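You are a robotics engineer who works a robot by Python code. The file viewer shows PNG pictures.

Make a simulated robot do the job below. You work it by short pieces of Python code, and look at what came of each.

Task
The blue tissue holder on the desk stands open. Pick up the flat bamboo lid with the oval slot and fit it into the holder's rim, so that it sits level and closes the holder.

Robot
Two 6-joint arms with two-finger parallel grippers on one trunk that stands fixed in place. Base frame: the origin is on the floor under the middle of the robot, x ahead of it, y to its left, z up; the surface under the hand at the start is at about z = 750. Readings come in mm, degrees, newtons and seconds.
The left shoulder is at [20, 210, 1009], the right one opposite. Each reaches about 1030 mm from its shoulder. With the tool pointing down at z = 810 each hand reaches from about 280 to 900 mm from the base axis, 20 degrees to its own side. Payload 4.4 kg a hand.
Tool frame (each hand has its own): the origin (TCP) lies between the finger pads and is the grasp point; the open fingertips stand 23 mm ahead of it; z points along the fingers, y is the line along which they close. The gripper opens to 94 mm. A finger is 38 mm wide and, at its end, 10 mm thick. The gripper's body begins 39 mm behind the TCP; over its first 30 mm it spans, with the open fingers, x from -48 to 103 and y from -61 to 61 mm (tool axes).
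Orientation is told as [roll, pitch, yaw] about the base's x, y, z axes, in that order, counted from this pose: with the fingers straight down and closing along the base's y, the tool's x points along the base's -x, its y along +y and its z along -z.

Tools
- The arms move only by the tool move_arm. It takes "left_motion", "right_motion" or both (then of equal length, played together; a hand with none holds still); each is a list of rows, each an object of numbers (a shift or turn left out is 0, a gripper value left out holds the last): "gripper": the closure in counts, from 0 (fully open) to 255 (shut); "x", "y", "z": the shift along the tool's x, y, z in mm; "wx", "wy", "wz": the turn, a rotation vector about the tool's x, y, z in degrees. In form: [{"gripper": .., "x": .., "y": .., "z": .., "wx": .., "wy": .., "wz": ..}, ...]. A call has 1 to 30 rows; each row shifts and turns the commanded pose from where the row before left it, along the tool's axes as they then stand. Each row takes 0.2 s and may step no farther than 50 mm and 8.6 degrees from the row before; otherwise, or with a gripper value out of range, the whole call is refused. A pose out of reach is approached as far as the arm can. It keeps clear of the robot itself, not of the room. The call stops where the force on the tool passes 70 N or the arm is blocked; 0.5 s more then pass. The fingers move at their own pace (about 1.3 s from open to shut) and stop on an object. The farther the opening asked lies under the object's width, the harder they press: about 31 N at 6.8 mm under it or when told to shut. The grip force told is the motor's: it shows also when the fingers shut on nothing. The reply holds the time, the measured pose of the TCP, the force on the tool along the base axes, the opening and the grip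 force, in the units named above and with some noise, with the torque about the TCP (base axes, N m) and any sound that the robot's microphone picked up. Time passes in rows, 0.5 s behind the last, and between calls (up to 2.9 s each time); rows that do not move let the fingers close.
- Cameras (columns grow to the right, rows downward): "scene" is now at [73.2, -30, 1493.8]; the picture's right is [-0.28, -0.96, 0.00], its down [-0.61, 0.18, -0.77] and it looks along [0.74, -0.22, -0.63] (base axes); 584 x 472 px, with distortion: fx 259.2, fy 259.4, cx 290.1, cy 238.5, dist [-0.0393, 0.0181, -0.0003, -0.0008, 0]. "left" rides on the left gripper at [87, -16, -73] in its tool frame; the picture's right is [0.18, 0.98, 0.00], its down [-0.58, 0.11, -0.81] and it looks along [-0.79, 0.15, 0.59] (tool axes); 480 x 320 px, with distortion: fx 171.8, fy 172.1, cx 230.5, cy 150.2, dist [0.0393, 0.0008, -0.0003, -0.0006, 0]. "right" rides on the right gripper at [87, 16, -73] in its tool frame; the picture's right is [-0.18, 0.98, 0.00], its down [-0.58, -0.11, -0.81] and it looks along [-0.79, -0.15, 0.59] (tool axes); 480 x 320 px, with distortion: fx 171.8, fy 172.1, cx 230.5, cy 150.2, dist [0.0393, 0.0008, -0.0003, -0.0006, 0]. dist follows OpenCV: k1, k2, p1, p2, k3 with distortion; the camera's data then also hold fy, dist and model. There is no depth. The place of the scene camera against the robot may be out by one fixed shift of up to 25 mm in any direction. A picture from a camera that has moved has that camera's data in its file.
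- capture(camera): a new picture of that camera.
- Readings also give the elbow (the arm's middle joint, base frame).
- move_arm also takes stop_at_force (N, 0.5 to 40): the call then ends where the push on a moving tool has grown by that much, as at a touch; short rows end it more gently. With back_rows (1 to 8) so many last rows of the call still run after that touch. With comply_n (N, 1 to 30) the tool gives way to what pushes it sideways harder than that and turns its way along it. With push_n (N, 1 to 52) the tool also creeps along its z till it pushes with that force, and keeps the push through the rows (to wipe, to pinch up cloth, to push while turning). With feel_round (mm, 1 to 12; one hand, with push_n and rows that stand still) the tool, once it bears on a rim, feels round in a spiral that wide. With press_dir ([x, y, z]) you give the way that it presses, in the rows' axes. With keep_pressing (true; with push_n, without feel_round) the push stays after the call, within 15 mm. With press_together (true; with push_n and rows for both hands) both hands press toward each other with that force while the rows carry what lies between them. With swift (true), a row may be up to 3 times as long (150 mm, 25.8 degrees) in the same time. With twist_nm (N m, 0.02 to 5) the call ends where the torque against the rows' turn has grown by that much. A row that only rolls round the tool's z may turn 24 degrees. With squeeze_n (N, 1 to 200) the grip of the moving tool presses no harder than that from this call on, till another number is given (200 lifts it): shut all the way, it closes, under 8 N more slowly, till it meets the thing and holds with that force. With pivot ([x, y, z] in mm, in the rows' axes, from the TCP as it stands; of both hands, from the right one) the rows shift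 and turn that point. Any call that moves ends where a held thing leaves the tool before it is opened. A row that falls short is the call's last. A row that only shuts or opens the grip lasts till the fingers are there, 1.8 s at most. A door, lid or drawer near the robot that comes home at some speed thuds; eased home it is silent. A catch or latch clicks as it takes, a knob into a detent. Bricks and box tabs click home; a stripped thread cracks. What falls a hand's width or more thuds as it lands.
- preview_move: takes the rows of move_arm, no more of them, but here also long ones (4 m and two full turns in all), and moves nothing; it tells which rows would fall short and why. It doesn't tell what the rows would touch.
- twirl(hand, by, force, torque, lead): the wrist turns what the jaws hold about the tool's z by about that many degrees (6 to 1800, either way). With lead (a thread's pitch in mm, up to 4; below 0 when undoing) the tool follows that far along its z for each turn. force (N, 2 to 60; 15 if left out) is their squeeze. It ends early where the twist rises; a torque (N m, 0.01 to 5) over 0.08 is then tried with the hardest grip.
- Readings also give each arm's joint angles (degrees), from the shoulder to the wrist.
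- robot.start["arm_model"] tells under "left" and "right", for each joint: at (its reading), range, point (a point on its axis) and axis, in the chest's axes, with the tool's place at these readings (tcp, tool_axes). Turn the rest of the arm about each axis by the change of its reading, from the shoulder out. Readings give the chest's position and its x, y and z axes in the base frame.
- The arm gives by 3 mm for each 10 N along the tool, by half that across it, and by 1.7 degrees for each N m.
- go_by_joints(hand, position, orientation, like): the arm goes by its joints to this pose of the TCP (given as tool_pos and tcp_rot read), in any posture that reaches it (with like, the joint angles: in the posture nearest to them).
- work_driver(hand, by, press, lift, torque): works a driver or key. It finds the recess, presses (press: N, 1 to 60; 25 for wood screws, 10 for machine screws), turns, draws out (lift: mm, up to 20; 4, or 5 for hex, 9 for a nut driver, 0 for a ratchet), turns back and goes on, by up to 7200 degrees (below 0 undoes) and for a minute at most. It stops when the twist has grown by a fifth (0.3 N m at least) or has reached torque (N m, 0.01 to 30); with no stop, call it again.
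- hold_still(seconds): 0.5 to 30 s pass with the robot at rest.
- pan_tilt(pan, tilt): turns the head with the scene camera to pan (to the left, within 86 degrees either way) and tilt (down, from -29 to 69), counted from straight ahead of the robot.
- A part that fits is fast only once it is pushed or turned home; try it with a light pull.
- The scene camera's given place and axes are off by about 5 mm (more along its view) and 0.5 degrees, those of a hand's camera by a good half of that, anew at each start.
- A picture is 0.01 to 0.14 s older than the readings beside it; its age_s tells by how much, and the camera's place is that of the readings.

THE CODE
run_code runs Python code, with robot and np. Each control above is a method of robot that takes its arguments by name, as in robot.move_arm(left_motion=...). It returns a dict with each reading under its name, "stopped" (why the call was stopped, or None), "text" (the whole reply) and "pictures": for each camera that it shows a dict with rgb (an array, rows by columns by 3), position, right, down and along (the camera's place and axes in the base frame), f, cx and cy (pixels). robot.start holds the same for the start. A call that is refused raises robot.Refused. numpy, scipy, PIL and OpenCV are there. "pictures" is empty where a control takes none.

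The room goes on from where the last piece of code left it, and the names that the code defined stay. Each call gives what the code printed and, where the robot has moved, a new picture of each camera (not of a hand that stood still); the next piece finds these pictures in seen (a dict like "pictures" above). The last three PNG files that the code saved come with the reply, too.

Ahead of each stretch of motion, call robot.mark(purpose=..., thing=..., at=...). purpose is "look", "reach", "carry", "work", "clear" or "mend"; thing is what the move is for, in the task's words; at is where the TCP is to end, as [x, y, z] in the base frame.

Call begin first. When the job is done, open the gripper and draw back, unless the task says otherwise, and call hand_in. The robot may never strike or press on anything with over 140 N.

Request:
begin()

```text
The code runs in /workdir/runs/start0.
time: 0.0
left_tool_pos: [563.2, 196.1, 1137.9]
left_tcp_rot: [-0.1, 0.0, 0.1]
left_wrist_force: [-0.3, -0.7, -0.6]
left_wrist_torque: [-0.03, 0.02, 0.0]
left_grip_width: 93.8
left_grip_force: 0.1
left_joint angles: [-19.0, 20.5, 0.0, 101.6, -20.7, 66.1, 28.8]
left_elbow: [212.2, 293.2, 1428.4]
right_tool_pos: [543.9, -170.1, 1098.2]
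right_tcp_rot: [0.0, 0.1, 0.0]
right_wrist_force: [0.7, -0.4, -0.1]
right_wrist_torque: [0.0, 0.04, 0.04]
right_grip_width: 94.0
right_grip_force: 0.0
right_joint angles: [-20.7, 21.3, 0.0, 108.3, -21.8, 59.7, 33.3]
right_elbow: [214.6, -284.3, 1429.0]
chest position: [-0.2, -0.0, 1009.0]
chest axes: [[1.0, 0.0, 0.0], [0.0, 1.0, 0.0], [0.0, 0.0, 1.0]]
head pan, tilt: [-16.2, 39.4]
at 0 s; pictures: scene, right, left
```

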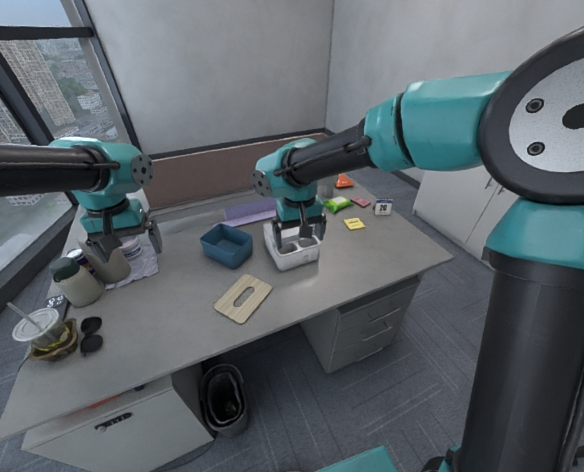

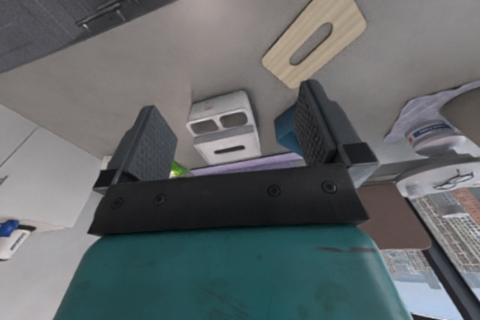

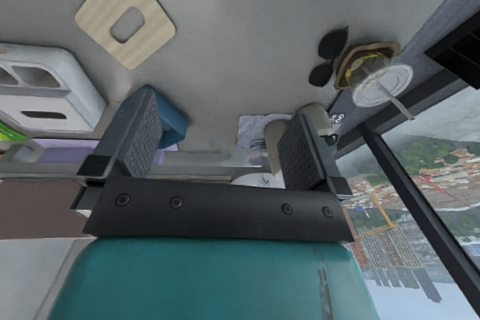

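```python
import cv2, json
from PIL import Image
print(robot.start.keys())
for k,v in robot.start['pictures'].items():
    print(k,{a:(b if a!='rgb' else b.shape) for a,b in v.items()})
print(robot.start['arm_model'])
def crop(rgb,box,s,name):
    x0,y0,x1,y1=box
    im=cv2.resize(rgb[y0:y1,x0:x1],None,fx=s,fy=s,interpolation=cv2.INTER_CUBIC)
    Image.fromarray(im).save(name)
P0=robot.start['pictures']
crop(P0['scene']['rgb'],(180,200,340,340),7,'a.png')
crop(P0['right']['rgb'],(220,0,400,180),6,'b.png')
crop(P0['left']['rgb'],(40,0,220,180),6,'c.png')
```

```text
dict_keys(['stopped', 'text', 'time', 'left_tool_pos', 'left_tcp_rot', 'left_wrist_force', 'left_wrist_torque', 'left_grip_width', 'left_grip_force', 'left_joint angles', 'left_elbow', 'right_tool_pos', 'right_tcp_rot', 'right_wrist_force', 'right_wrist_torque', 'right_grip_width', 'right_grip_force', 'right_joint angles', 'right_elbow', 'chest position', 'chest axes', 'head pan, tilt', 'pictures', 'arm_model'])
scene {'position': array([  73.2,  -30. , 1493.8]), 'right': array([-0.2794, -0.9602,  0.    ]), 'down': array([-0.6095,  0.1773, -0.7727]), 'along': array([ 0.7419, -0.2159, -0.6348]), 'f': 259.2, 'cx': 290.1, 'cy': 238.5, 'fy': 259.4, 'dist': array([-0.0393,  0.0181, -0.0003, -0.0008,  0.    ]), 'model': 'radial', 'age_s': 0.032, 'rgb': (472, 584, 3)}
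right {'position': array([ 458.1, -154. , 1172.4]), 'right': array([ 0.183 ,  0.9831, -0.0014]), 'down': array([ 0.5829, -0.1073,  0.8054]), 'along': array([ 0.7916, -0.1483, -0.5927]), 'f': 171.8, 'cx': 230.5, 'cy': 150.2, 'fy': 172.1, 'dist': array([ 0.0393,  0.0008, -0.0003, -0.0006,  0.    ]), 'model': 'radial', 'age_s': 0.055, 'rgb': (320, 480, 3)}
left {'position': array([ 475. ,  181.1, 1210.4]), 'right': array([-0.183 ,  0.9831, -0.002 ]), 'down': array([0.5813, 0.1098, 0.8062]), 'along': array([ 0.7928,  0.1464, -0.5916]), 'f': 171.8, 'cx': 230.5, 'cy': 150.2, 'fy': 172.1, 'dist': array([ 0.0393,  0.0008, -0.0003, -0.0006,  0.    ]), 'model': 'radial', 'age_s': 0.027, 'rgb': (320, 480, 3)}
{'left': {'at': [-19.04, 20.53, 0.0, 101.56, -20.69, 66.13, 28.83], 'range': [[-129.0, 129.0], [-84.0, 118.0], [0.0, 0.0], [2.0, 147.0], [-164.0, 164.0], [-115.0, 115.0], [-172.0, 172.0]], 'point': [[20.0, 148.4, -167.7], [20.0, 209.6, 0.0], [66.5, 239.6, 128.9], [211.3, 292.8, 420.5], [326.8, 245.7, 407.7], [562.6, 196.3, 305.8], [562.6, 196.2, 235.8]], 'axis': [[0.0, 0.3429, 0.9394], [0.3263, 0.888, -0.3241], [0.0, 0.0, 0.0], [0.3263, 0.888, -0.3241], [-0.8009, 0.4418, 0.4042], [0.4826, 0.8758, -0.0011], [0.0, 0.0012, 1.0]], 'slides': [False, False, False, False, False, False, False], 'tcp': [562.6, 196.1, 128.8], 'tool_axes': [[-1.0, 0.0005, 0.0], [0.0005, 1.0, -0.0012], [0.0, -0.0012, -1.0]]}, 'right': {'at': [-20.73, 21.26, 0.0, 108.26, -21.8, 59.73, 33.34], 'range': [[-129.0, 129.0], [-84.0, 118.0], [0.0, 0.0], [2.0, 147.0], [-164.0, 164.0], [-115.0, 115.0], [-172.0, 172.0]], 'point': [[20.0, -148.4, -167.7], [20.0, -209.6, 0.0], [67.6, -237.5, 129.0], [214.3, -284.9, 420.6], [324.2, -230.8, 393.8], [544.8, -170.2, 266.8], [544.8, -170.2, 196.8]], 'axis': [[0.0, 0.3429,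 -0.9394], [-0.354, 0.8785, 0.3207], [0.0, 0.0, 0.0], [-0.354, 0.8785, 0.3207], [0.7214, 0.4748, -0.5041], [-0.5497, 0.8353, 0.0], [0.0, 0.0, -1.0]], 'slides': [False, False, False, False, False, False, False], 'tcp': [544.8, -170.2, 89.8], 'tool_axes': [[-1.0, -0.0001, 0.0], [-0.0001, 1.0, 0.0], [0.0, 0.0, -1.0]]}}
at 0 s; pictures: a.png, b.png, c.png
```

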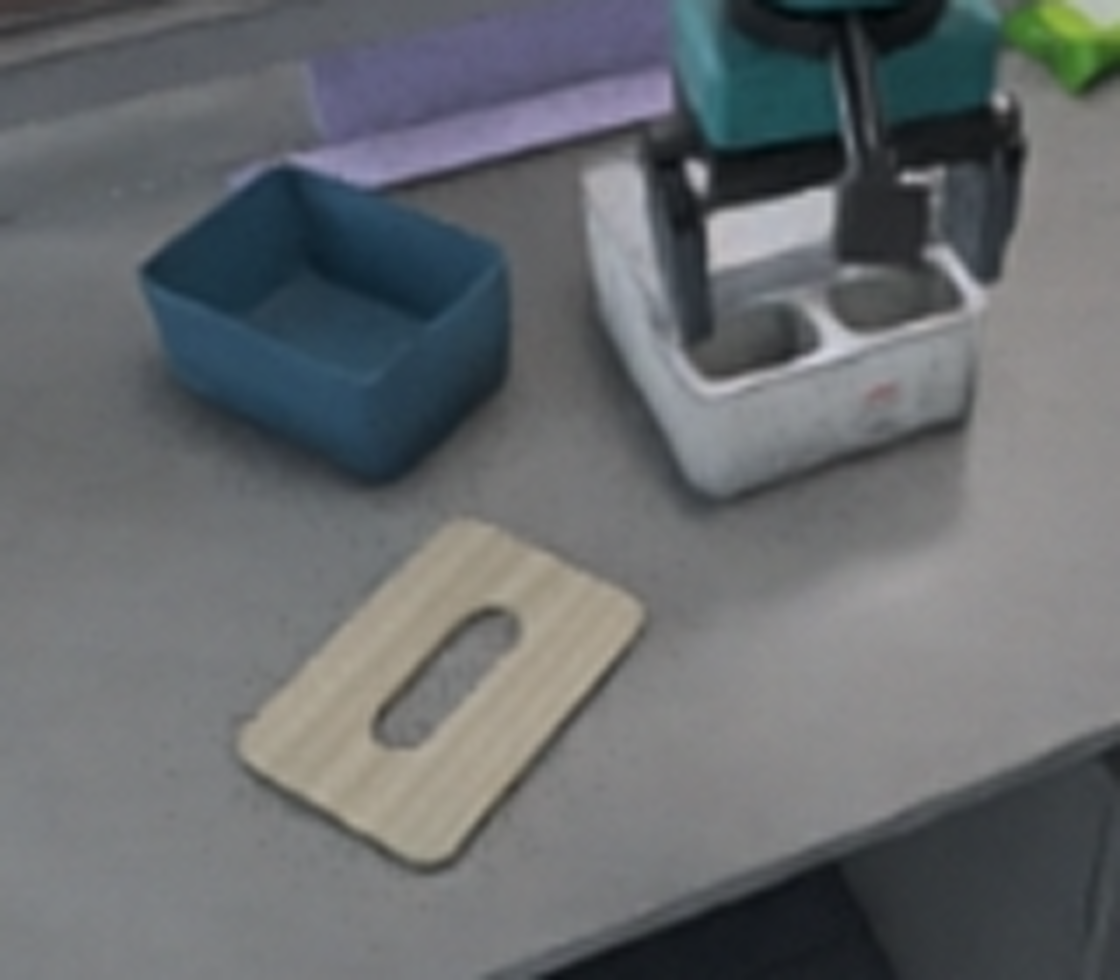

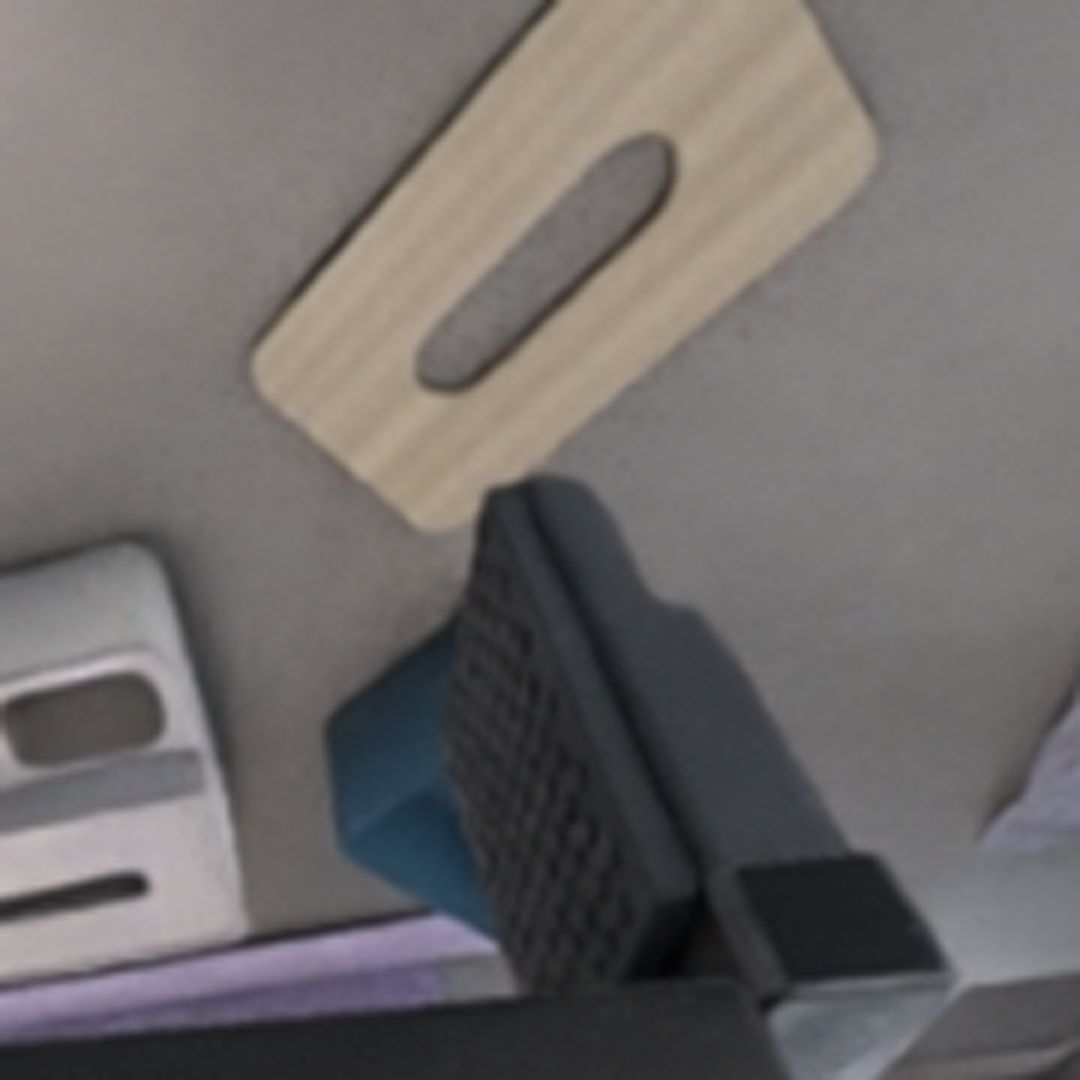

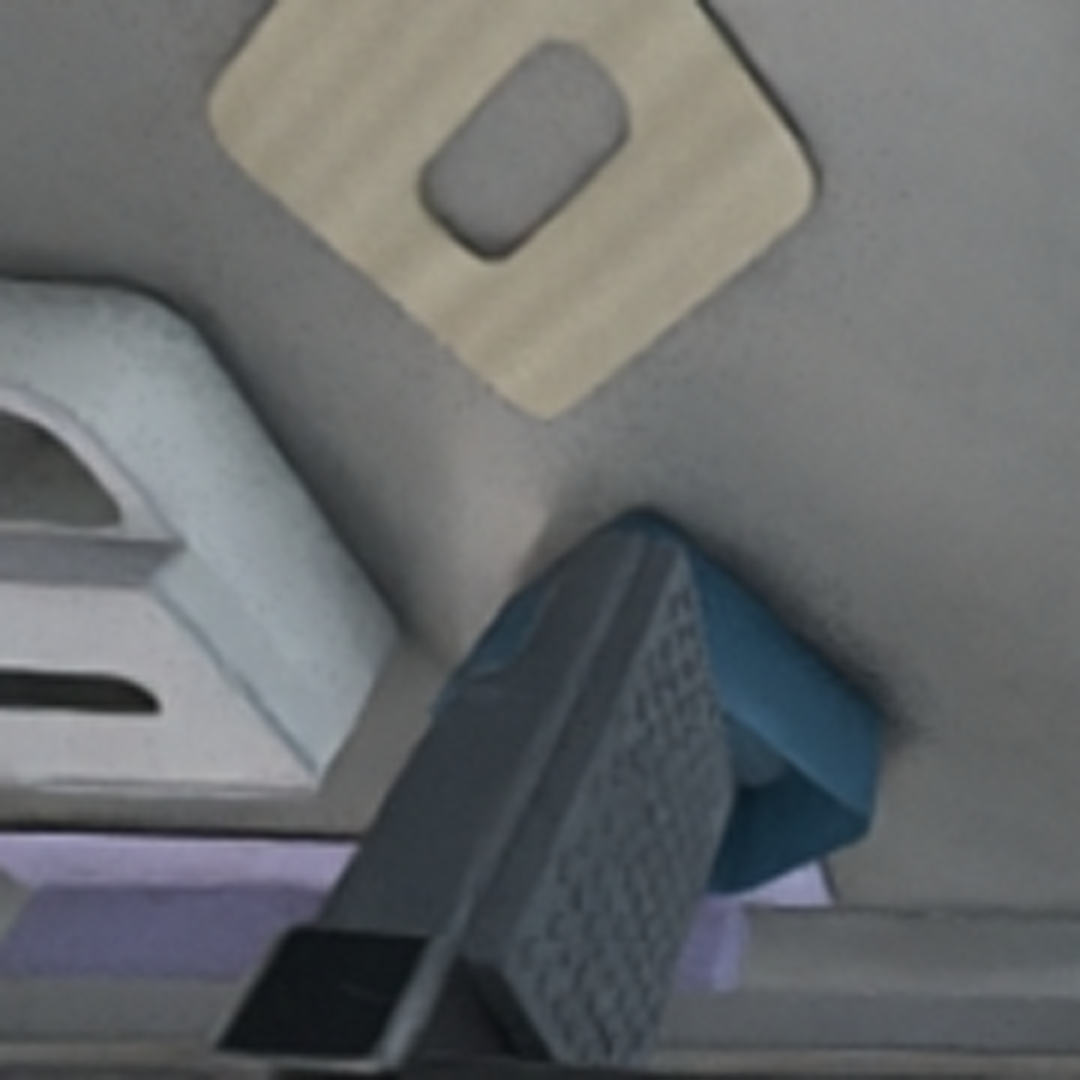

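```python
from scipy.spatial.transform import Rotation as Rot
from scipy.optimize import least_squares
def Kmat(c): return np.array([[c['f'],0,c['cx']],[0,c['fy'],c['cy']],[0,0,1.]])
def Rc(c):
    M=np.array([c['right'],c['down'],c['along']],float)
    u,s,vt=np.linalg.svd(M); return u@vt
def rays(c,uv):
    uv=np.array(uv,float).reshape(-1,1,2)
    n=cv2.undistortPointsIter(uv,Kmat(c),np.array(c['dist'],float),None,None,(3,50,1e-9)).reshape(-1,2)
    d=np.c_[n,np.ones(len(n))]@Rc(c)
    return d/np.linalg.norm(d,axis=1,keepdims=True)
def onz(c,uv,z):
    d=rays(c,uv); p=np.array(c['position'],float)
    return p+d*((z-p[2])/d[:,2])[:,None]
def proj(c,X):
    X=np.array(X,float).reshape(-1,3)
    q=(X-np.array(c['position'],float))@Rc(c).T
    x=q[:,0]/q[:,2]; y=q[:,1]/q[:,2]; k1,k2,p1,p2,k3=c['dist']
    r2=x*x+y*y; rad=1+k1*r2+k2*r2*r2+k3*r2**3
    xd=x*rad+2*p1*x*y+p2*(r2+2*x*x); yd=y*rad+p1*(r2+2*y*y)+2*p2*x*y
    return np.c_[c['f']*xd+c['cx'],c['fy']*yd+c['cy']]
def avgcap(cam,n=8):
    cs=[]
    for i in range(n):
        r=robot.capture(camera=cam)
        cs.append(r['pictures'][cam])
    c=dict(cs[0])
    for k in ['position','right','down','along']:
        c[k]=np.mean([x[k] for x in cs],0)
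    c['rgbf']=np.mean([x['rgb'].astype(float) for x in cs],0)
    c['rgb']=np.clip(c['rgbf']+.5,0,255).astype(np.uint8)
    return c
A={k:avgcap(k,8) for k in ['scene','left','right']}
def ortho(c,z,xr,yr,s=3):
    # top view: x up, y left
    xs=np.arange(xr[1],xr[0],-1/s); ys=np.arange(yr[1],yr[0],-1/s)
    X,Y=np.meshgrid(xs,ys,indexing='ij')
    uv=proj(c,np.c_[X.ravel(),Y.ravel(),np.full(X.size,z)])
    return cv2.remap(c['rgb'],uv[:,0].reshape(X.shape).astype(np.float32),uv[:,1].reshape(X.shape).astype(np.float32),cv2.INTER_CUBIC)
def grid(im,xr,yr,s,step=50):
    im=im.copy()
    for x in range(int(np.ceil(xr[0]/step)*step),int(xr[1]),step):
        r=int((xr[1]-x)*s); cv2.line(im,(0,r),(im.shape[1],r),(255,255,0),1); cv2.putText(im,str(x),(2,r-2),0,.4,(255,255,0),1)
    for y in range(int(np.ceil(yr[0]/step)*step),int(yr[1]),step):
        q=int((yr[1]-y)*s); cv2.line(im,(q,0),(q,im.shape[0]),(255,255,0),1); cv2.putText(im,str(y),(q+2,12),0,.4,(255,255,0),1)
    return im
xr=(400,950); yr=(-200,200)
Image.fromarray(np.hstack([grid(ortho(A[k],755,xr,yr,1.5),xr,yr,1.5) for k in A])).save('a.png')
crop(A['scene']['rgb'],(190,212,265,277),14,'b.png')
```

```text
at 0 s; pictures: a.png, b.png
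```

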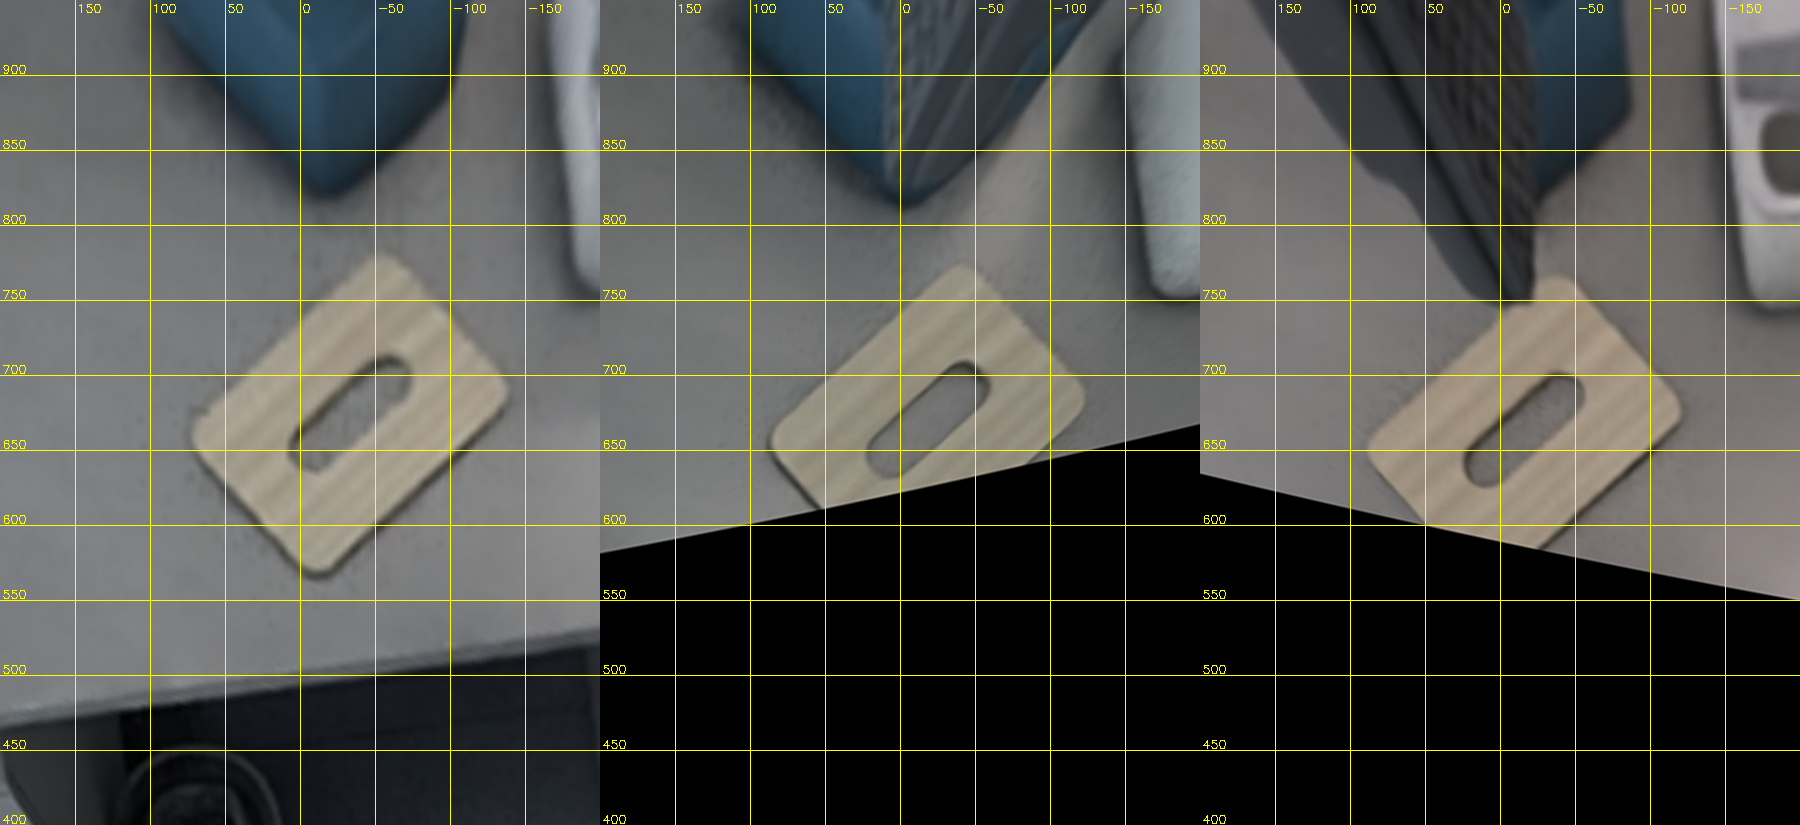

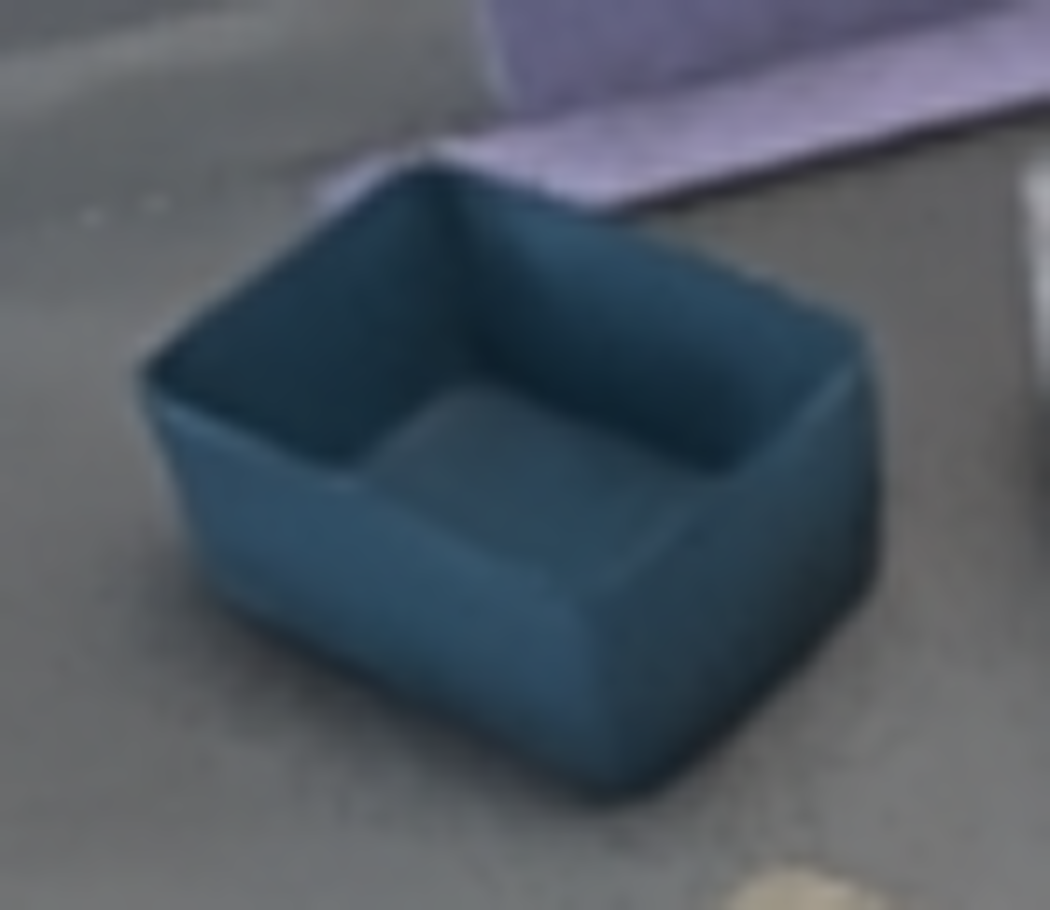

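```python
def sd_rr(p,cx,cy,th,L,W,r):
    c,s=np.cos(th),np.sin(th)
    u=(p[:,0]-cx)*c+(p[:,1]-cy)*s; v=-(p[:,0]-cx)*s+(p[:,1]-cy)*c
    qx=np.abs(u)-(L/2-r); qy=np.abs(v)-(W/2-r)
    return np.hypot(np.maximum(qx,0),np.maximum(qy,0))+np.minimum(np.maximum(qx,qy),0)-r
def rr_pts(cx,cy,th,L,W,r,z,n=200,normals=False):
    segs=[];nrm=[]
    per=2*(L-2*r)+2*(W-2*r)+2*np.pi*r
    for t in np.linspace(0,per,n,endpoint=False):
        for k in range(4):
            a=(W if k%2==0 else L)-2*r; h=(L if k%2==0 else W)/2
            R=np.array([[np.cos(k*np.pi/2),-np.sin(k*np.pi/2)],[np.sin(k*np.pi/2),np.cos(k*np.pi/2)]])
            if t<a: p=np.array([h,-a/2+t]); m=np.array([1.,0]); break
            t-=a
            if t<np.pi*r/2 or k==3:
                ph=t/r; m=np.array([np.cos(ph),np.sin(ph)]); p=np.array([h-r,a/2])+r*m; break
            t-=np.pi*r/2
        segs.append(R@p); nrm.append(R@m)
    R=np.array([[np.cos(th),-np.sin(th)],[np.sin(th),np.cos(th)]])
    p=np.array(segs)@R.T+[cx,cy]; m=np.array(nrm)@R.T
    P=np.c_[p,np.full(len(p),z)]
    return (P,np.c_[m,np.zeros(len(m))]) if normals else P
def lid_contours(c,box,S=6,frac=.5):
    x0,y0,x1,y1=box
    f=c['rgbf'][y0:y1,x0:x1]
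    yel=(f[...,0]+f[...,1])/2-f[...,2]
    yel=cv2.resize(yel,None,fx=S,fy=S,interpolation=cv2.INTER_CUBIC)
    hi=np.percentile(yel[yel>yel.max()*.5],50); lo=np.median(yel[(yel<hi*.4)&(yel>-8)])
    m=(yel>lo+(hi-lo)*frac).astype(np.uint8)
    cs,h=cv2.findContours(m,cv2.RETR_CCOMP,cv2.CHAIN_APPROX_NONE)
    cs=sorted(cs,key=lambda a:-cv2.contourArea(a))[:2]
    out=[]
    for a in cs:
        a=a[:,0,:].astype(float)
        ok=(a[:,0]>2)&(a[:,1]>2)&(a[:,0]<m.shape[1]-3)&(a[:,1]<m.shape[0]-3)
        out.append((a[ok]+.5)/S-.5+[x0,y0])
    return out
boxes={'scene':(205,265,280,330),'left':(65,0,185,75),'right':(255,0,375,95)}
LC={k:lid_contours(A[k],boxes[k]) for k in A}
for z in (750,755,760):
  for k in A:
    o=onz(A[k],LC[k][0],z); s=onz(A[k],LC[k][1],z)
    r=least_squares(lambda p:sd_rr(o,*p),[670,-20,-.85,190,130,12],loss='soft_l1',f_scale=.7)
    r2=least_squares(lambda p:sd_rr(s,*p),[670,-20,-.85,100,36,15],loss='soft_l1',f_scale=.7)
    a=r.x.copy();a[2]=np.degrees(a[2]);b=r2.x.copy();b[2]=np.degrees(b[2])
    print(z,k,a.round(1),b.round(1))
# holder corners from scene
c=A['scene']
def px(p): return (np.array(p,float)+.5)/14-.5+[190,212]
rim=px([[138,378],[425,150],[872,330],[585,600]]); bot=px([[205,585],[620,802],[880,585]])
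for z in (820,830,840,850):
    q=onz(c,rim,z); print(z,q[:,:2].round(),q.mean(0).round(),np.linalg.norm(q-np.roll(q,1,0),axis=1).round())
print(onz(c,bot,750).round())
```

```text
750 scene [677.8 -33.4 -47.2 187.4 134.6  19.7] [677.  -33.3 -47.7  97.1  30.5  16.4]
750 left [672.1 -20.6 -47.7 185.4 132.4  18.5] [671.5 -19.7 -47.6  97.7  33.2  15.8]
750 right [666.2 -14.6 -47.7 183.2 131.9  17.5] [665.5 -14.3 -47.7  98.4  32.   16.5]
755 scene [673.8 -33.4 -47.2 186.2 133.7  19.6] [672.9 -33.2 -47.7  96.4  30.3  16.3]
755 left [669.9 -18.4 -47.7 183.3 130.9  18.3] [669.4 -17.5 -47.6  96.6  32.9  15.7]
755 right [663.7 -16.3 -47.7 181.  130.3  17.3] [663.1 -15.9 -47.7  97.3  31.6  16.3]
760 scene [669.7 -33.4 -47.2 184.9 132.8  19.4] [668.8 -33.2 -47.7  95.7  30.1  16.2]
760 left [667.8 -16.2 -47.7 181.3 129.5  18.1] [667.2 -15.4 -47.6  95.6  32.5  15.5]
760 right [661.3 -17.9 -47.7 178.9 128.8  17.1] [660.6 -17.6 -47.7  96.1  31.2  16.1]
820 [[ 965.   99.]
 [1057.    9.]
 [ 927. -112.]
 [ 832.  -17.]] [945.  -5. 820.] [176. 129. 178. 134.]
830 [[ 951.   97.]
 [1042.    8.]
 [ 914. -111.]
 [ 820.  -17.]] [932.  -6. 830.] [174. 127. 175. 132.]
840 [[ 938.   95.]
 [1028.    8.]
 [ 901. -110.]
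 [ 809.  -17.]] [919.  -6. 840.] [171. 125. 173. 130.]
850 [[ 925.   93.]
 [1013.    7.]
 [ 889. -109.]
 [ 798.  -18.]] [906.  -7. 850.] [169. 123. 170. 128.]
[[ 949.   95.  750.]
 [ 823.  -16.  750.]
 [ 892. -102.  750.]]
at 0 s; pictures: none, as the robot has not moved
```

```python
def Rtool(rpy):
    return Rot.from_euler('xyz',rpy,degrees=True).as_matrix()@np.diag([-1.,1,-1])
def overlay(c,box,S,lines,name=None,gain=1.0,dots=False):
    x0,y0,x1,y1=box
    im=cv2.resize(np.clip(c['rgb'][y0:y1,x0:x1].astype(float)*gain,0,255).astype(np.uint8),None,fx=S,fy=S,interpolation=cv2.INTER_CUBIC)
    for X,col in lines:
        uv=(proj(c,X)-[x0,y0]+.5)*S-.5
        if dots:
            for q in uv:
                if np.all(np.abs(q)<1e4): cv2.circle(im,(int(round(q[0])),int(round(q[1]))),1,col,-1)
        else: cv2.polylines(im,[np.round(uv).astype(np.int32)],True,col,1,cv2.LINE_AA)
    if name: Image.fromarray(im).save(name)
    return im
s0=robot.start
R0=Rtool(s0['left_tcp_rot']); p0=np.array(s0['left_tool_pos'])
pads=[(np.array([[19,y,23],[-19,y,23],[-19,y,-23],[19,y,-23]])@R0.T+p0,(255,0,0)) for y in (-47,47)]
overlay(A['left'],(60,70,370,210),5,pads,'a.png',gain=1.6)
Sc=dict(A['scene']); Sc['position']=A['scene']['position']+[-6.5,16.3,0]
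H=[913,10,np.radians(43),186,135,18]
L=[(rr_pts(*H,835),(255,0,0)),(rr_pts(*H[:3],176,125,18,751),(255,255,0))]
i1=overlay(Sc,(190,212,265,277),9,L,gain=1.5,dots=True)
i2=overlay(A['left'],(110,80,195,155),8,L,gain=1.5,dots=True)[:585]
i3=overlay(A['right'],(262,92,322,165),8,L,gain=1.5,dots=True)
i3=np.vstack([i3,i3[-1:]])
Image.fromarray(np.hstack([i1,i2,i3])).save('b.png')
```

```text
at 0 s; pictures: a.png, b.png
```

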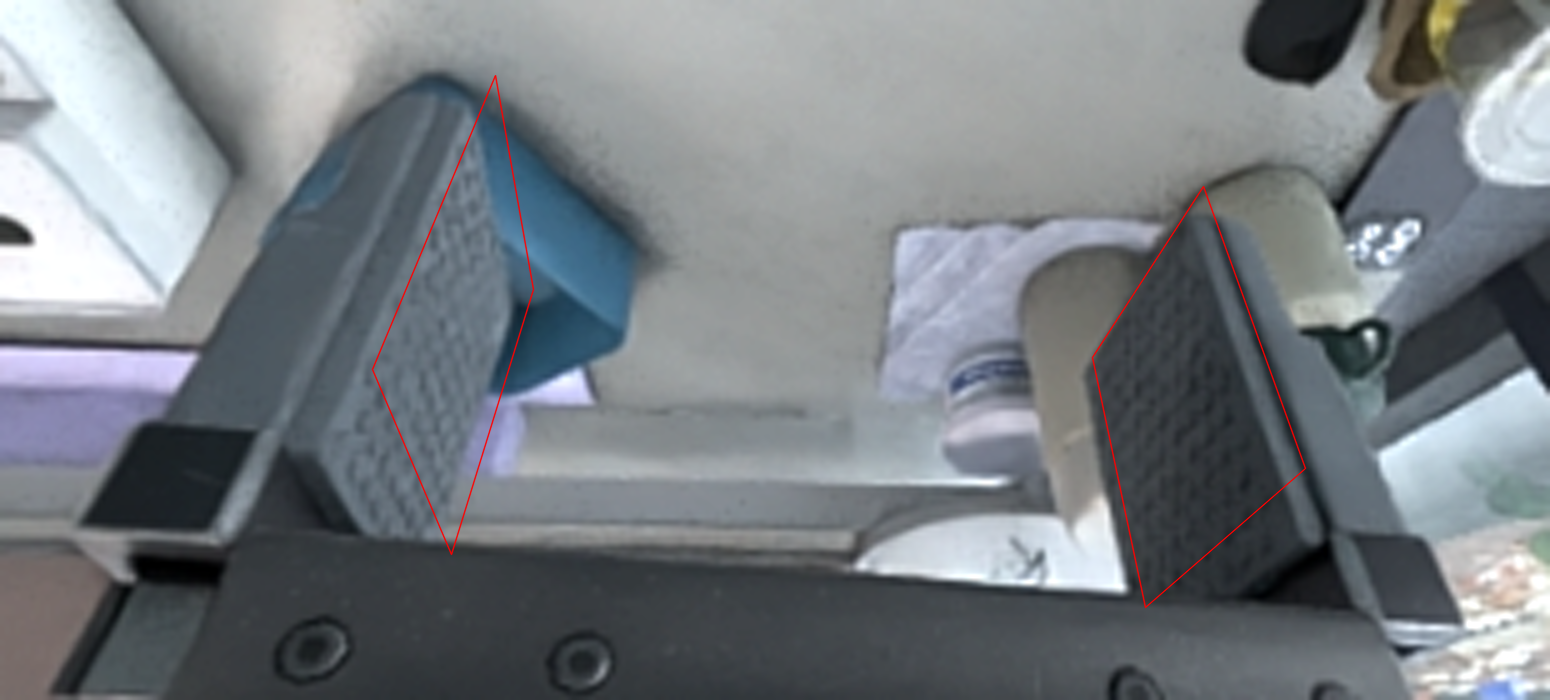

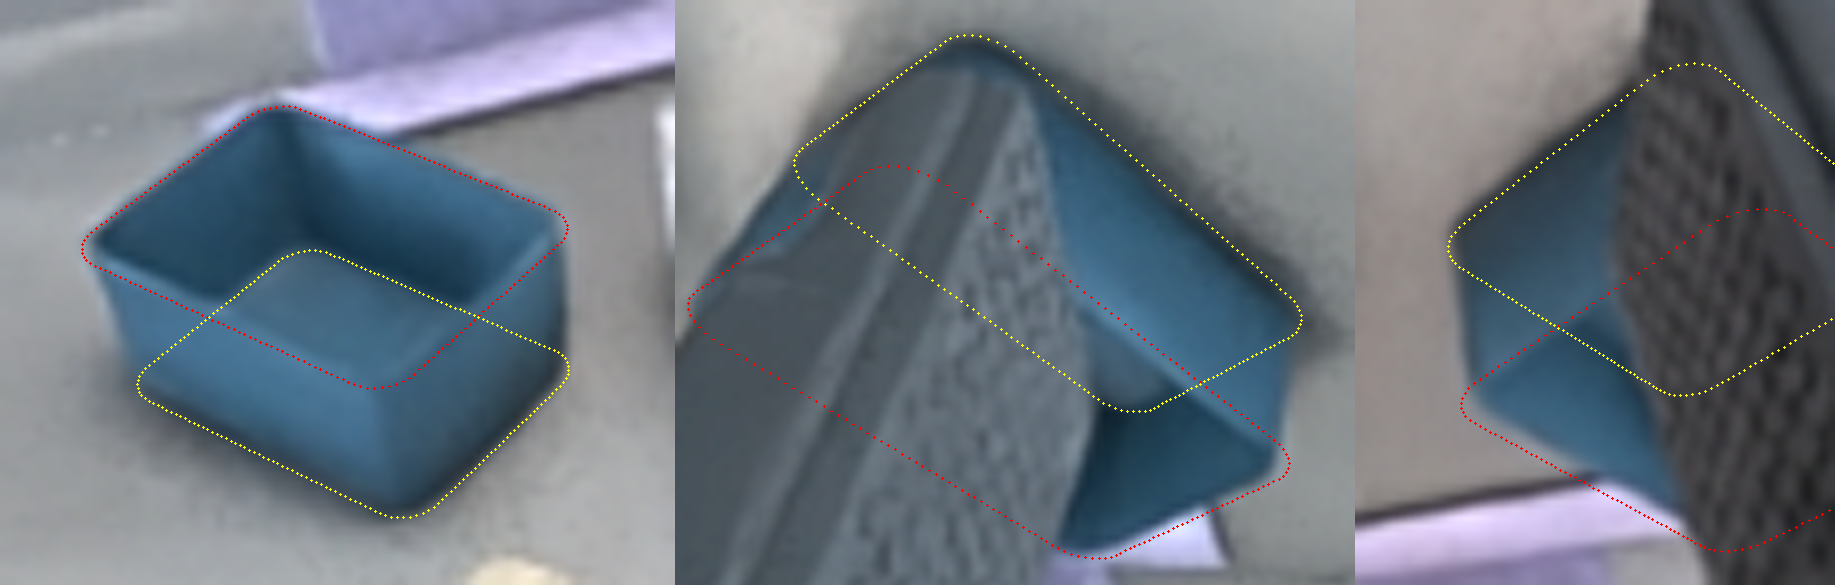

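```python
def onplane(c,uv,p,n):
    d=rays(c,uv); o=np.array(c['position'],float)
    return o+d*(((p-o)@n)/(d@n))[:,None]
def px5(p): return (np.array(p,float)+.5)/5-.5+[60,70]
for pts,y in (([[472,112],[510,312],[300,460],[462,500]],-47),([[1195,218],[1087,372],[1300,545],[1128,595]],47)):
    X=onplane(A['left'],px5(pts),p0+R0[:,1]*y,R0[:,1]); print(((X-p0)@R0).round(1))
AM=robot.start['arm_model']
def fk(hand,q):
    m=AM[hand]; R=np.eye(3); t=np.zeros(3); pts=[]
    for i in range(7):
        a=np.array(m['axis'][i]); p=np.array(m['point'][i])
        pts.append(R@p+t+[0,0,1009])
        if np.linalg.norm(a)<.5: continue
        Ri=Rot.from_rotvec(a/np.linalg.norm(a)*np.radians(q[i]-m['at'][i])).as_matrix()
        t=R@(p-Ri@p)+t; R=R@Ri
    return R@np.array(m['tcp'])+t+[0,0,1009], R@np.array(m['tool_axes']).T, pts
def ik(hand,p,R,q0):
    idx=[0,1,3,4,5,6]
    def f(x):
        q=np.zeros(7); q[idx]=x
        pp,RR,_=fk(hand,q)
        return np.r_[pp-p,200*Rot.from_matrix(RR@R.T).as_rotvec()]
    lo=np.array([r[0] for r in AM[hand]['range']])[idx]; hi=np.array([r[1] for r in AM[hand]['range']])[idx]
    lo[-1]=-400;hi[-1]=400
    r=least_squares(f,np.clip(np.array(q0)[idx],lo+.1,hi-.1),bounds=(lo,hi))
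    q=np.zeros(7); q[idx]=r.x
    return q,np.linalg.norm(r.fun)
def Rz(a): return Rot.from_euler('z',a,degrees=True).as_matrix()
def Rlean(yaw,t):
    # t>0: fingers lean toward azimuth yaw (camera side low); t<0: toward yaw+180 (camera side high)
    return Rtool([0,-t,yaw])
print(Rlean(0,20)[:,2])
def u(a): return np.array([np.cos(np.radians(a)),np.sin(np.radians(a)),0])
for hand in ('left','right'):
  for t in (15,20,25,30,35):
    tip=np.array([913,10,835.])+40.5*u(133)
    R=Rlean(43,t)
    p=tip-R@np.array([15,0,23])
    q,e=ik(hand,p,R,AM[hand]['at']); print(hand,t,p.round(),q.round(),round(e,1))
```

```text
[[ 20.7 -47.   13.1]
 [-12.1 -47.   11.9]
 [ 23.9 -47.  -35.9]
 [-16.6 -47.  -16.6]]
[[ 15.6  47.   20.3]
 [-21.7  47.   21.8]
 [ 14.5  47.  -29.8]
 [-23.1  47.  -19.4]]
[ 0.34202014  0.         -0.93969262]
left 15 [892.  45. 861.] [-17.  88.   0.  17. -34.  73.  67.] 7.9
left 20 [890.  44. 862.] [-17.  88.   0.  18. -38.  72.  69.] 0.2
left 25 [888.  42. 862.] [-18.  81.   0.  37. -47.  63.  80.] 0.0
left 30 [886.  41. 862.] [-18.  79.   0.  45. -55.  59.  88.] 0.0
left 35 [885.  39. 862.] [-18.  77.   0.  51. -63.  57.  96.] 0.0
right 15 [892.  45. 861.] [-19.  89.   0.  14. -14.  68. -22.] 15.7
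right 20 [890.  44. 862.] [-19.  89.   0.  14. -11.  65. -23.] 4.6
right 25 [888.  42. 862.] [-18.  82.   0.  29. -10.  53. -23.] 0.0
right 30 [886.  41. 862.] [-18.  77.   0.  39.  -7.  43. -25.] 0.0
right 35 [885.  39. 862.] [-17.  75.   0.  46.  -4.  35. -28.] 0.0
at 0 s; pictures: none, as the robot has not moved
```

```python
from scipy.spatial.transform import Slerp
def rows_from(p,R,poses,grips=None):
    rows=[]
    for i,(pn,Rn) in enumerate(poses):
        d=R.T@(pn-p); w=Rot.from_matrix(R.T@Rn).as_rotvec(degrees=True)
        row=dict(x=float(d[0]),y=float(d[1]),z=float(d[2]),wx=float(w[0]),wy=float(w[1]),wz=float(w[2]))
        if grips is not None and grips[i] is not None: row['gripper']=float(grips[i])
        rows.append(row); p,R=pn,Rn
    return rows
def pose_of(r,hand='right'): return np.array(r[hand+'_tool_pos'],float),Rtool(r[hand+'_tcp_rot'])
pS,RS=pose_of(s0)
cam_t=RS.T@(A['right']['position']-pS); cam_R=Rc(A['right'])@RS
print(cam_t,cam_R)
def cam_at(p,R,base=A['right']):
    c=dict(base); c['position']=p+R@cam_t; M=cam_R@R.T; c['right'],c['down'],c['along']=M; return c
T=27
lidc=np.array([666,-17,0.]); lyaw=-47.7
Rg=Rlean(lyaw,-T)
tipg=lidc+40.5*u(lyaw-90)+[0,0,751]
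corner=np.array([-19,0,23.])
print('corner heights',(Rg@corner),(Rg@np.array([19,0,23.])))
# contact triangle's middle lies ~3 mm from the corner toward +x of the tool
pg=tipg-Rg@corner+3*u(lyaw+180)
print('grasp tcp',pg)
ph=pg+[0,0,55]
def way(s):
    # start -> hover, finishing from above
    P=[pS,pS+[50,75,-60],ph+[0,0,110],ph]
    p=(1-s)**3*P[0]+3*s*(1-s)**2*P[1]+3*s*s*(1-s)*P[2]+s**3*P[3]
    k=min(1,s/0.9)
    return p,Rlean(lyaw*k,-T*k)
ims=[]
for s in (0.15,0.3,0.45,0.6,0.8,1.0):
    p,R=way(s); c=cam_at(p,R)
    L=[(rr_pts(*H,835),(255,0,0)),(rr_pts(*H[:3],176,125,18,751),(255,255,0)),(rr_pts(666,-17,np.radians(lyaw),181,130,17,757),(0,255,0))]
    ims.append(overlay(c,(0,0,480,320),1,L,dots=True)); print(s,p.round(),ik('right',p,R,AM['right']['at'])[0].round())
Image.fromarray(np.vstack([np.hstack(ims[:3]),np.hstack(ims[3:])])).save('a.png')
Rp=Rlean(-137,-T)
pp=np.array([913,10,832.])+Rz(-137-lyaw)@(pg-lidc-[0,0,751])
print(pp,ik('right',pp,Rp,[-18,80,0,30,-10,50,150]))
print(robot.preview_move(right_motion=rows_from(pS,RS,[way(.5),way(1),(pg,Rg),(pg+[20,0,120],Rg),(pp+[-100,-10,30],Rlean(-110,-T)),(pp+[0,0,30],Rp),(pp,Rp)]))['text'])
```

```text
[ 85.92937268  16.1        -74.05013781] [[-0.18302797  0.98310705  0.00113331]
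 [-0.58151103 -0.10733201 -0.80642716]
 [-0.79268259 -0.14825776  0.59133235]]
corner heights [  4.36606266  -4.79824021 -29.11896955] [-18.42096188  20.24437277 -11.86733056]
grasp tcp [629.65984045 -37.2398733  780.11896955]
0.15 [ 565. -138. 1069.] [-21.  28.   0. 104. -19.  62.  41.]
0.3 [ 584. -108. 1036.] [-21.  34.   0.  99. -15.  63.  47.]
0.45 [601. -83. 999.] [-21.  40.   0.  94. -10.  63.  52.]
0.6 [614. -62. 958.] [-19.  45.   0.  90.  -5.  62.  57.]
0.8 [626. -44. 899.] [-17.  52.   0.  87.   2.  60.  61.]
1.0 [630. -37. 835.] [-15.  57.   0.  85.   6.  55.  61.]
[892.31766945  46.09017692 861.11896955] (array([-18.07480413,  81.92245605,   0.        ,  29.12543561,
        -8.65791298,  51.02138212, 156.01040072]), np.float64(3.2718989987141235e-11))
every row is in reach
at 0 s; pictures: scene, a.png
```

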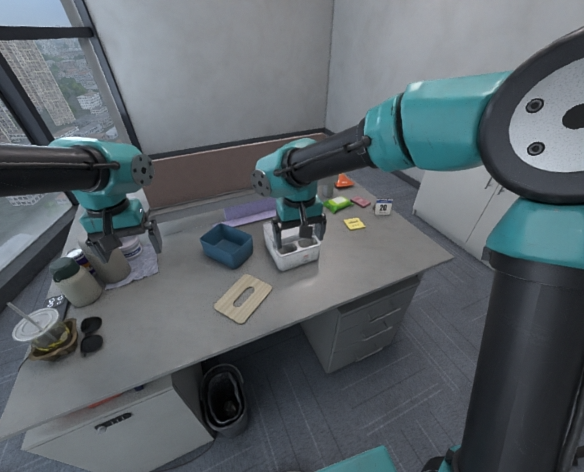

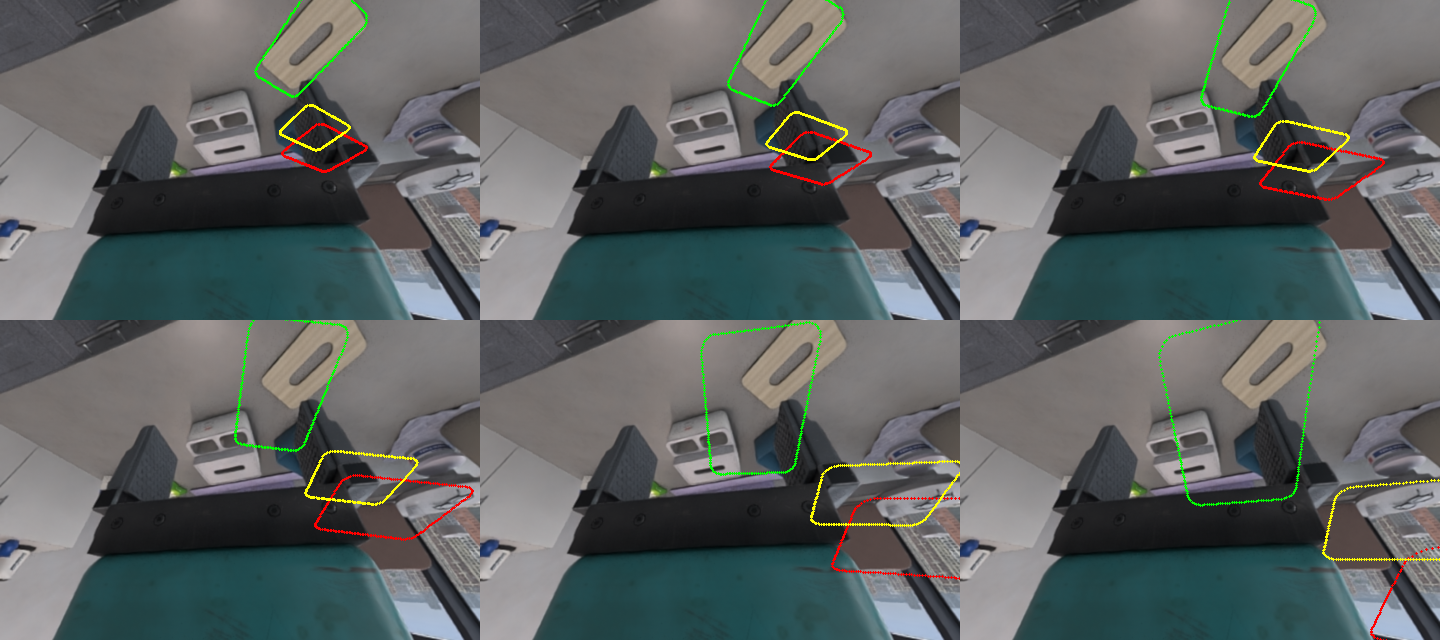

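```python
def sm(x): x=np.clip(x,0,1); return x*x*(3-2*x)
def way(s):
    P=[pS,pS+[60,90,-70],ph+[0,0,110],ph]
    p=(1-s)**3*P[0]+3*s*(1-s)**2*P[1]+3*s*s*(1-s)*P[2]+s**3*P[3]
    return p,Rlean(lyaw*min(1,s/0.6),-T*np.clip((s-.45)/.55,0,1))
ims=[]
for s in (0.4,0.5,0.6,0.7,0.8,1.0):
    p,R=way(s); c=cam_at(p,R)
    L=[(rr_pts(*H,835),(255,0,0)),(rr_pts(*H[:3],176,125,18,751),(255,255,0)),(rr_pts(666,-17,np.radians(lyaw),181,130,17,757),(0,255,0))]
    ims.append(overlay(c,(0,0,480,320),1,L,dots=True)); print(s,p.round(),ik('right',p,R,AM['right']['at'])[0].round())
Image.fromarray(np.vstack([np.hstack(ims[:3]),np.hstack(ims[3:])])).save('a.png')
```

```text
0.4 [ 600.  -84. 1007.] [-23.  36.   0. 103. -24.  52.  71.]
0.5 [609. -70. 982.] [-23.  39.   0. 101. -21.  51.  78.]
0.6 [617. -58. 955.] [-22.  43.   0.  97. -15.  51.  81.]
0.7 [622. -49. 927.] [-20.  46.   0.  94.  -9.  51.  76.]
0.8 [627. -42. 898.] [-19.  50.   0.  91.  -4.  52.  71.]
1.0 [630. -37. 835.] [-15.  57.   0.  85.   6.  55.  61.]
at 0 s; pictures: a.png
```

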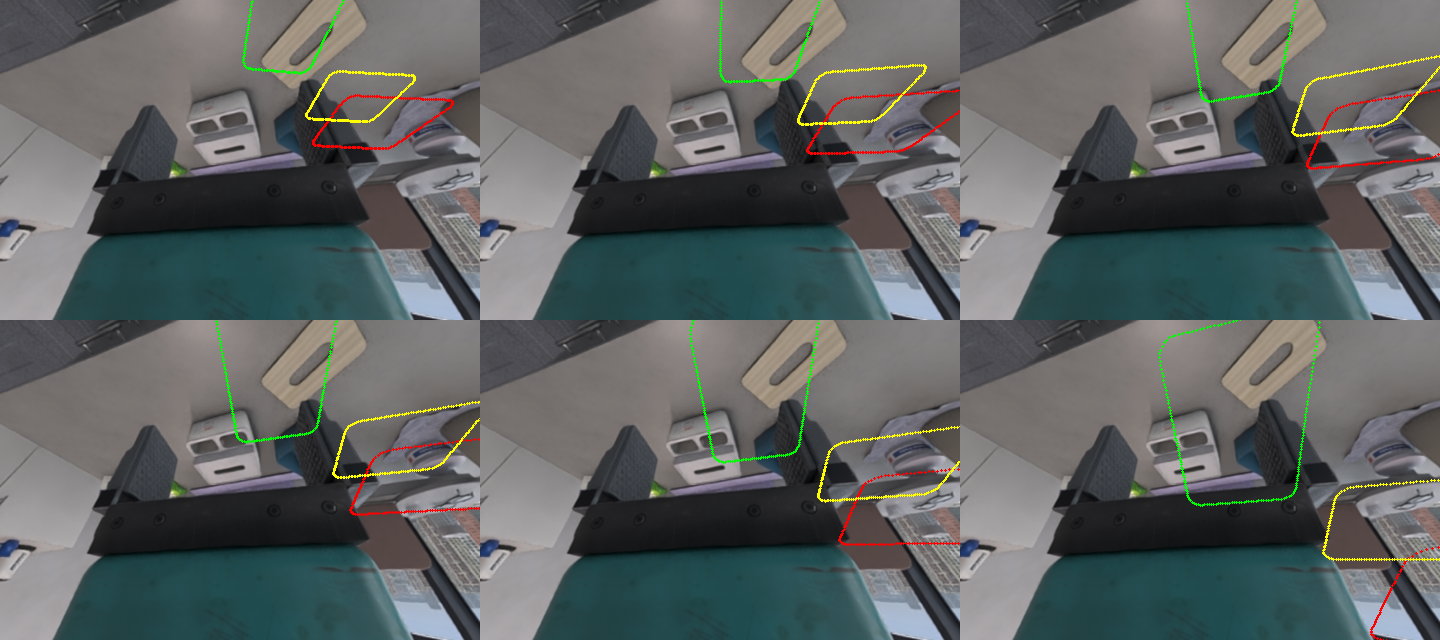

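```python
robot.mark(purpose="reach",thing="bamboo lid",at=[float(v) for v in pg.round()])
ss=np.linspace(0,.45,7)[1:]
rows=rows_from(pS,RS,[way(s) for s in ss],[68]*6)
r=robot.move_arm(right_motion=rows); print(r['text'])
cmd=way(.45)
V1=avgcap('right',10)
L=[(rr_pts(*H,835),(255,0,0)),(rr_pts(*H[:3],176,125,18,751),(255,255,0)),(rr_pts(666,-17,np.radians(lyaw),181,130,17,757),(0,255,0))]
overlay(V1,(290,50,480,170),8,[],'a.png',gain=1.5)
overlay(V1,(220,0,480,170),6,L,'b.png',gain=1.5,dots=True)
```

```text
time: 1.7
left_tool_pos: [563.1, 195.9, 1138.0]
left_tcp_rot: [-0.1, 0.0, 0.1]
left_wrist_force: [0.0, 0.0, -0.3]
left_wrist_torque: [0.0, -0.01, -0.01]
left_grip_width: 93.8
left_grip_force: 0.0
left_joint angles: [-19.0, 20.5, 0.0, 101.6, -20.7, 66.1, 28.8]
left_elbow: [212.2, 293.2, 1428.4]
right_tool_pos: [605.8, -78.2, 993.7]
right_tcp_rot: [-0.3, -0.1, -35.7]
right_wrist_force: [0.2, 0.0, 0.2]
right_wrist_torque: [-0.01, -0.03, 0.0]
right_grip_width: 68.9
right_grip_force: 0.2
right_joint angles: [-23.2, 37.7, 0.0, 102.2, -24.0, 51.0, 76.1]
right_elbow: [313.7, -210.5, 1378.4]
right joints allow a turn about the tool's z of: [90.0, -240.0]
chest position: [-0.3, -0.1, 1009.0]
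chest axes: [[1.0, -0.0001, 0.0001], [0.0001, 1.0, 0.0001], [-0.0001, -0.0001, 1.0]]
head pan, tilt: [-16.2, 39.4]
at 2 s; pictures: scene, right, a.png, b.png
```

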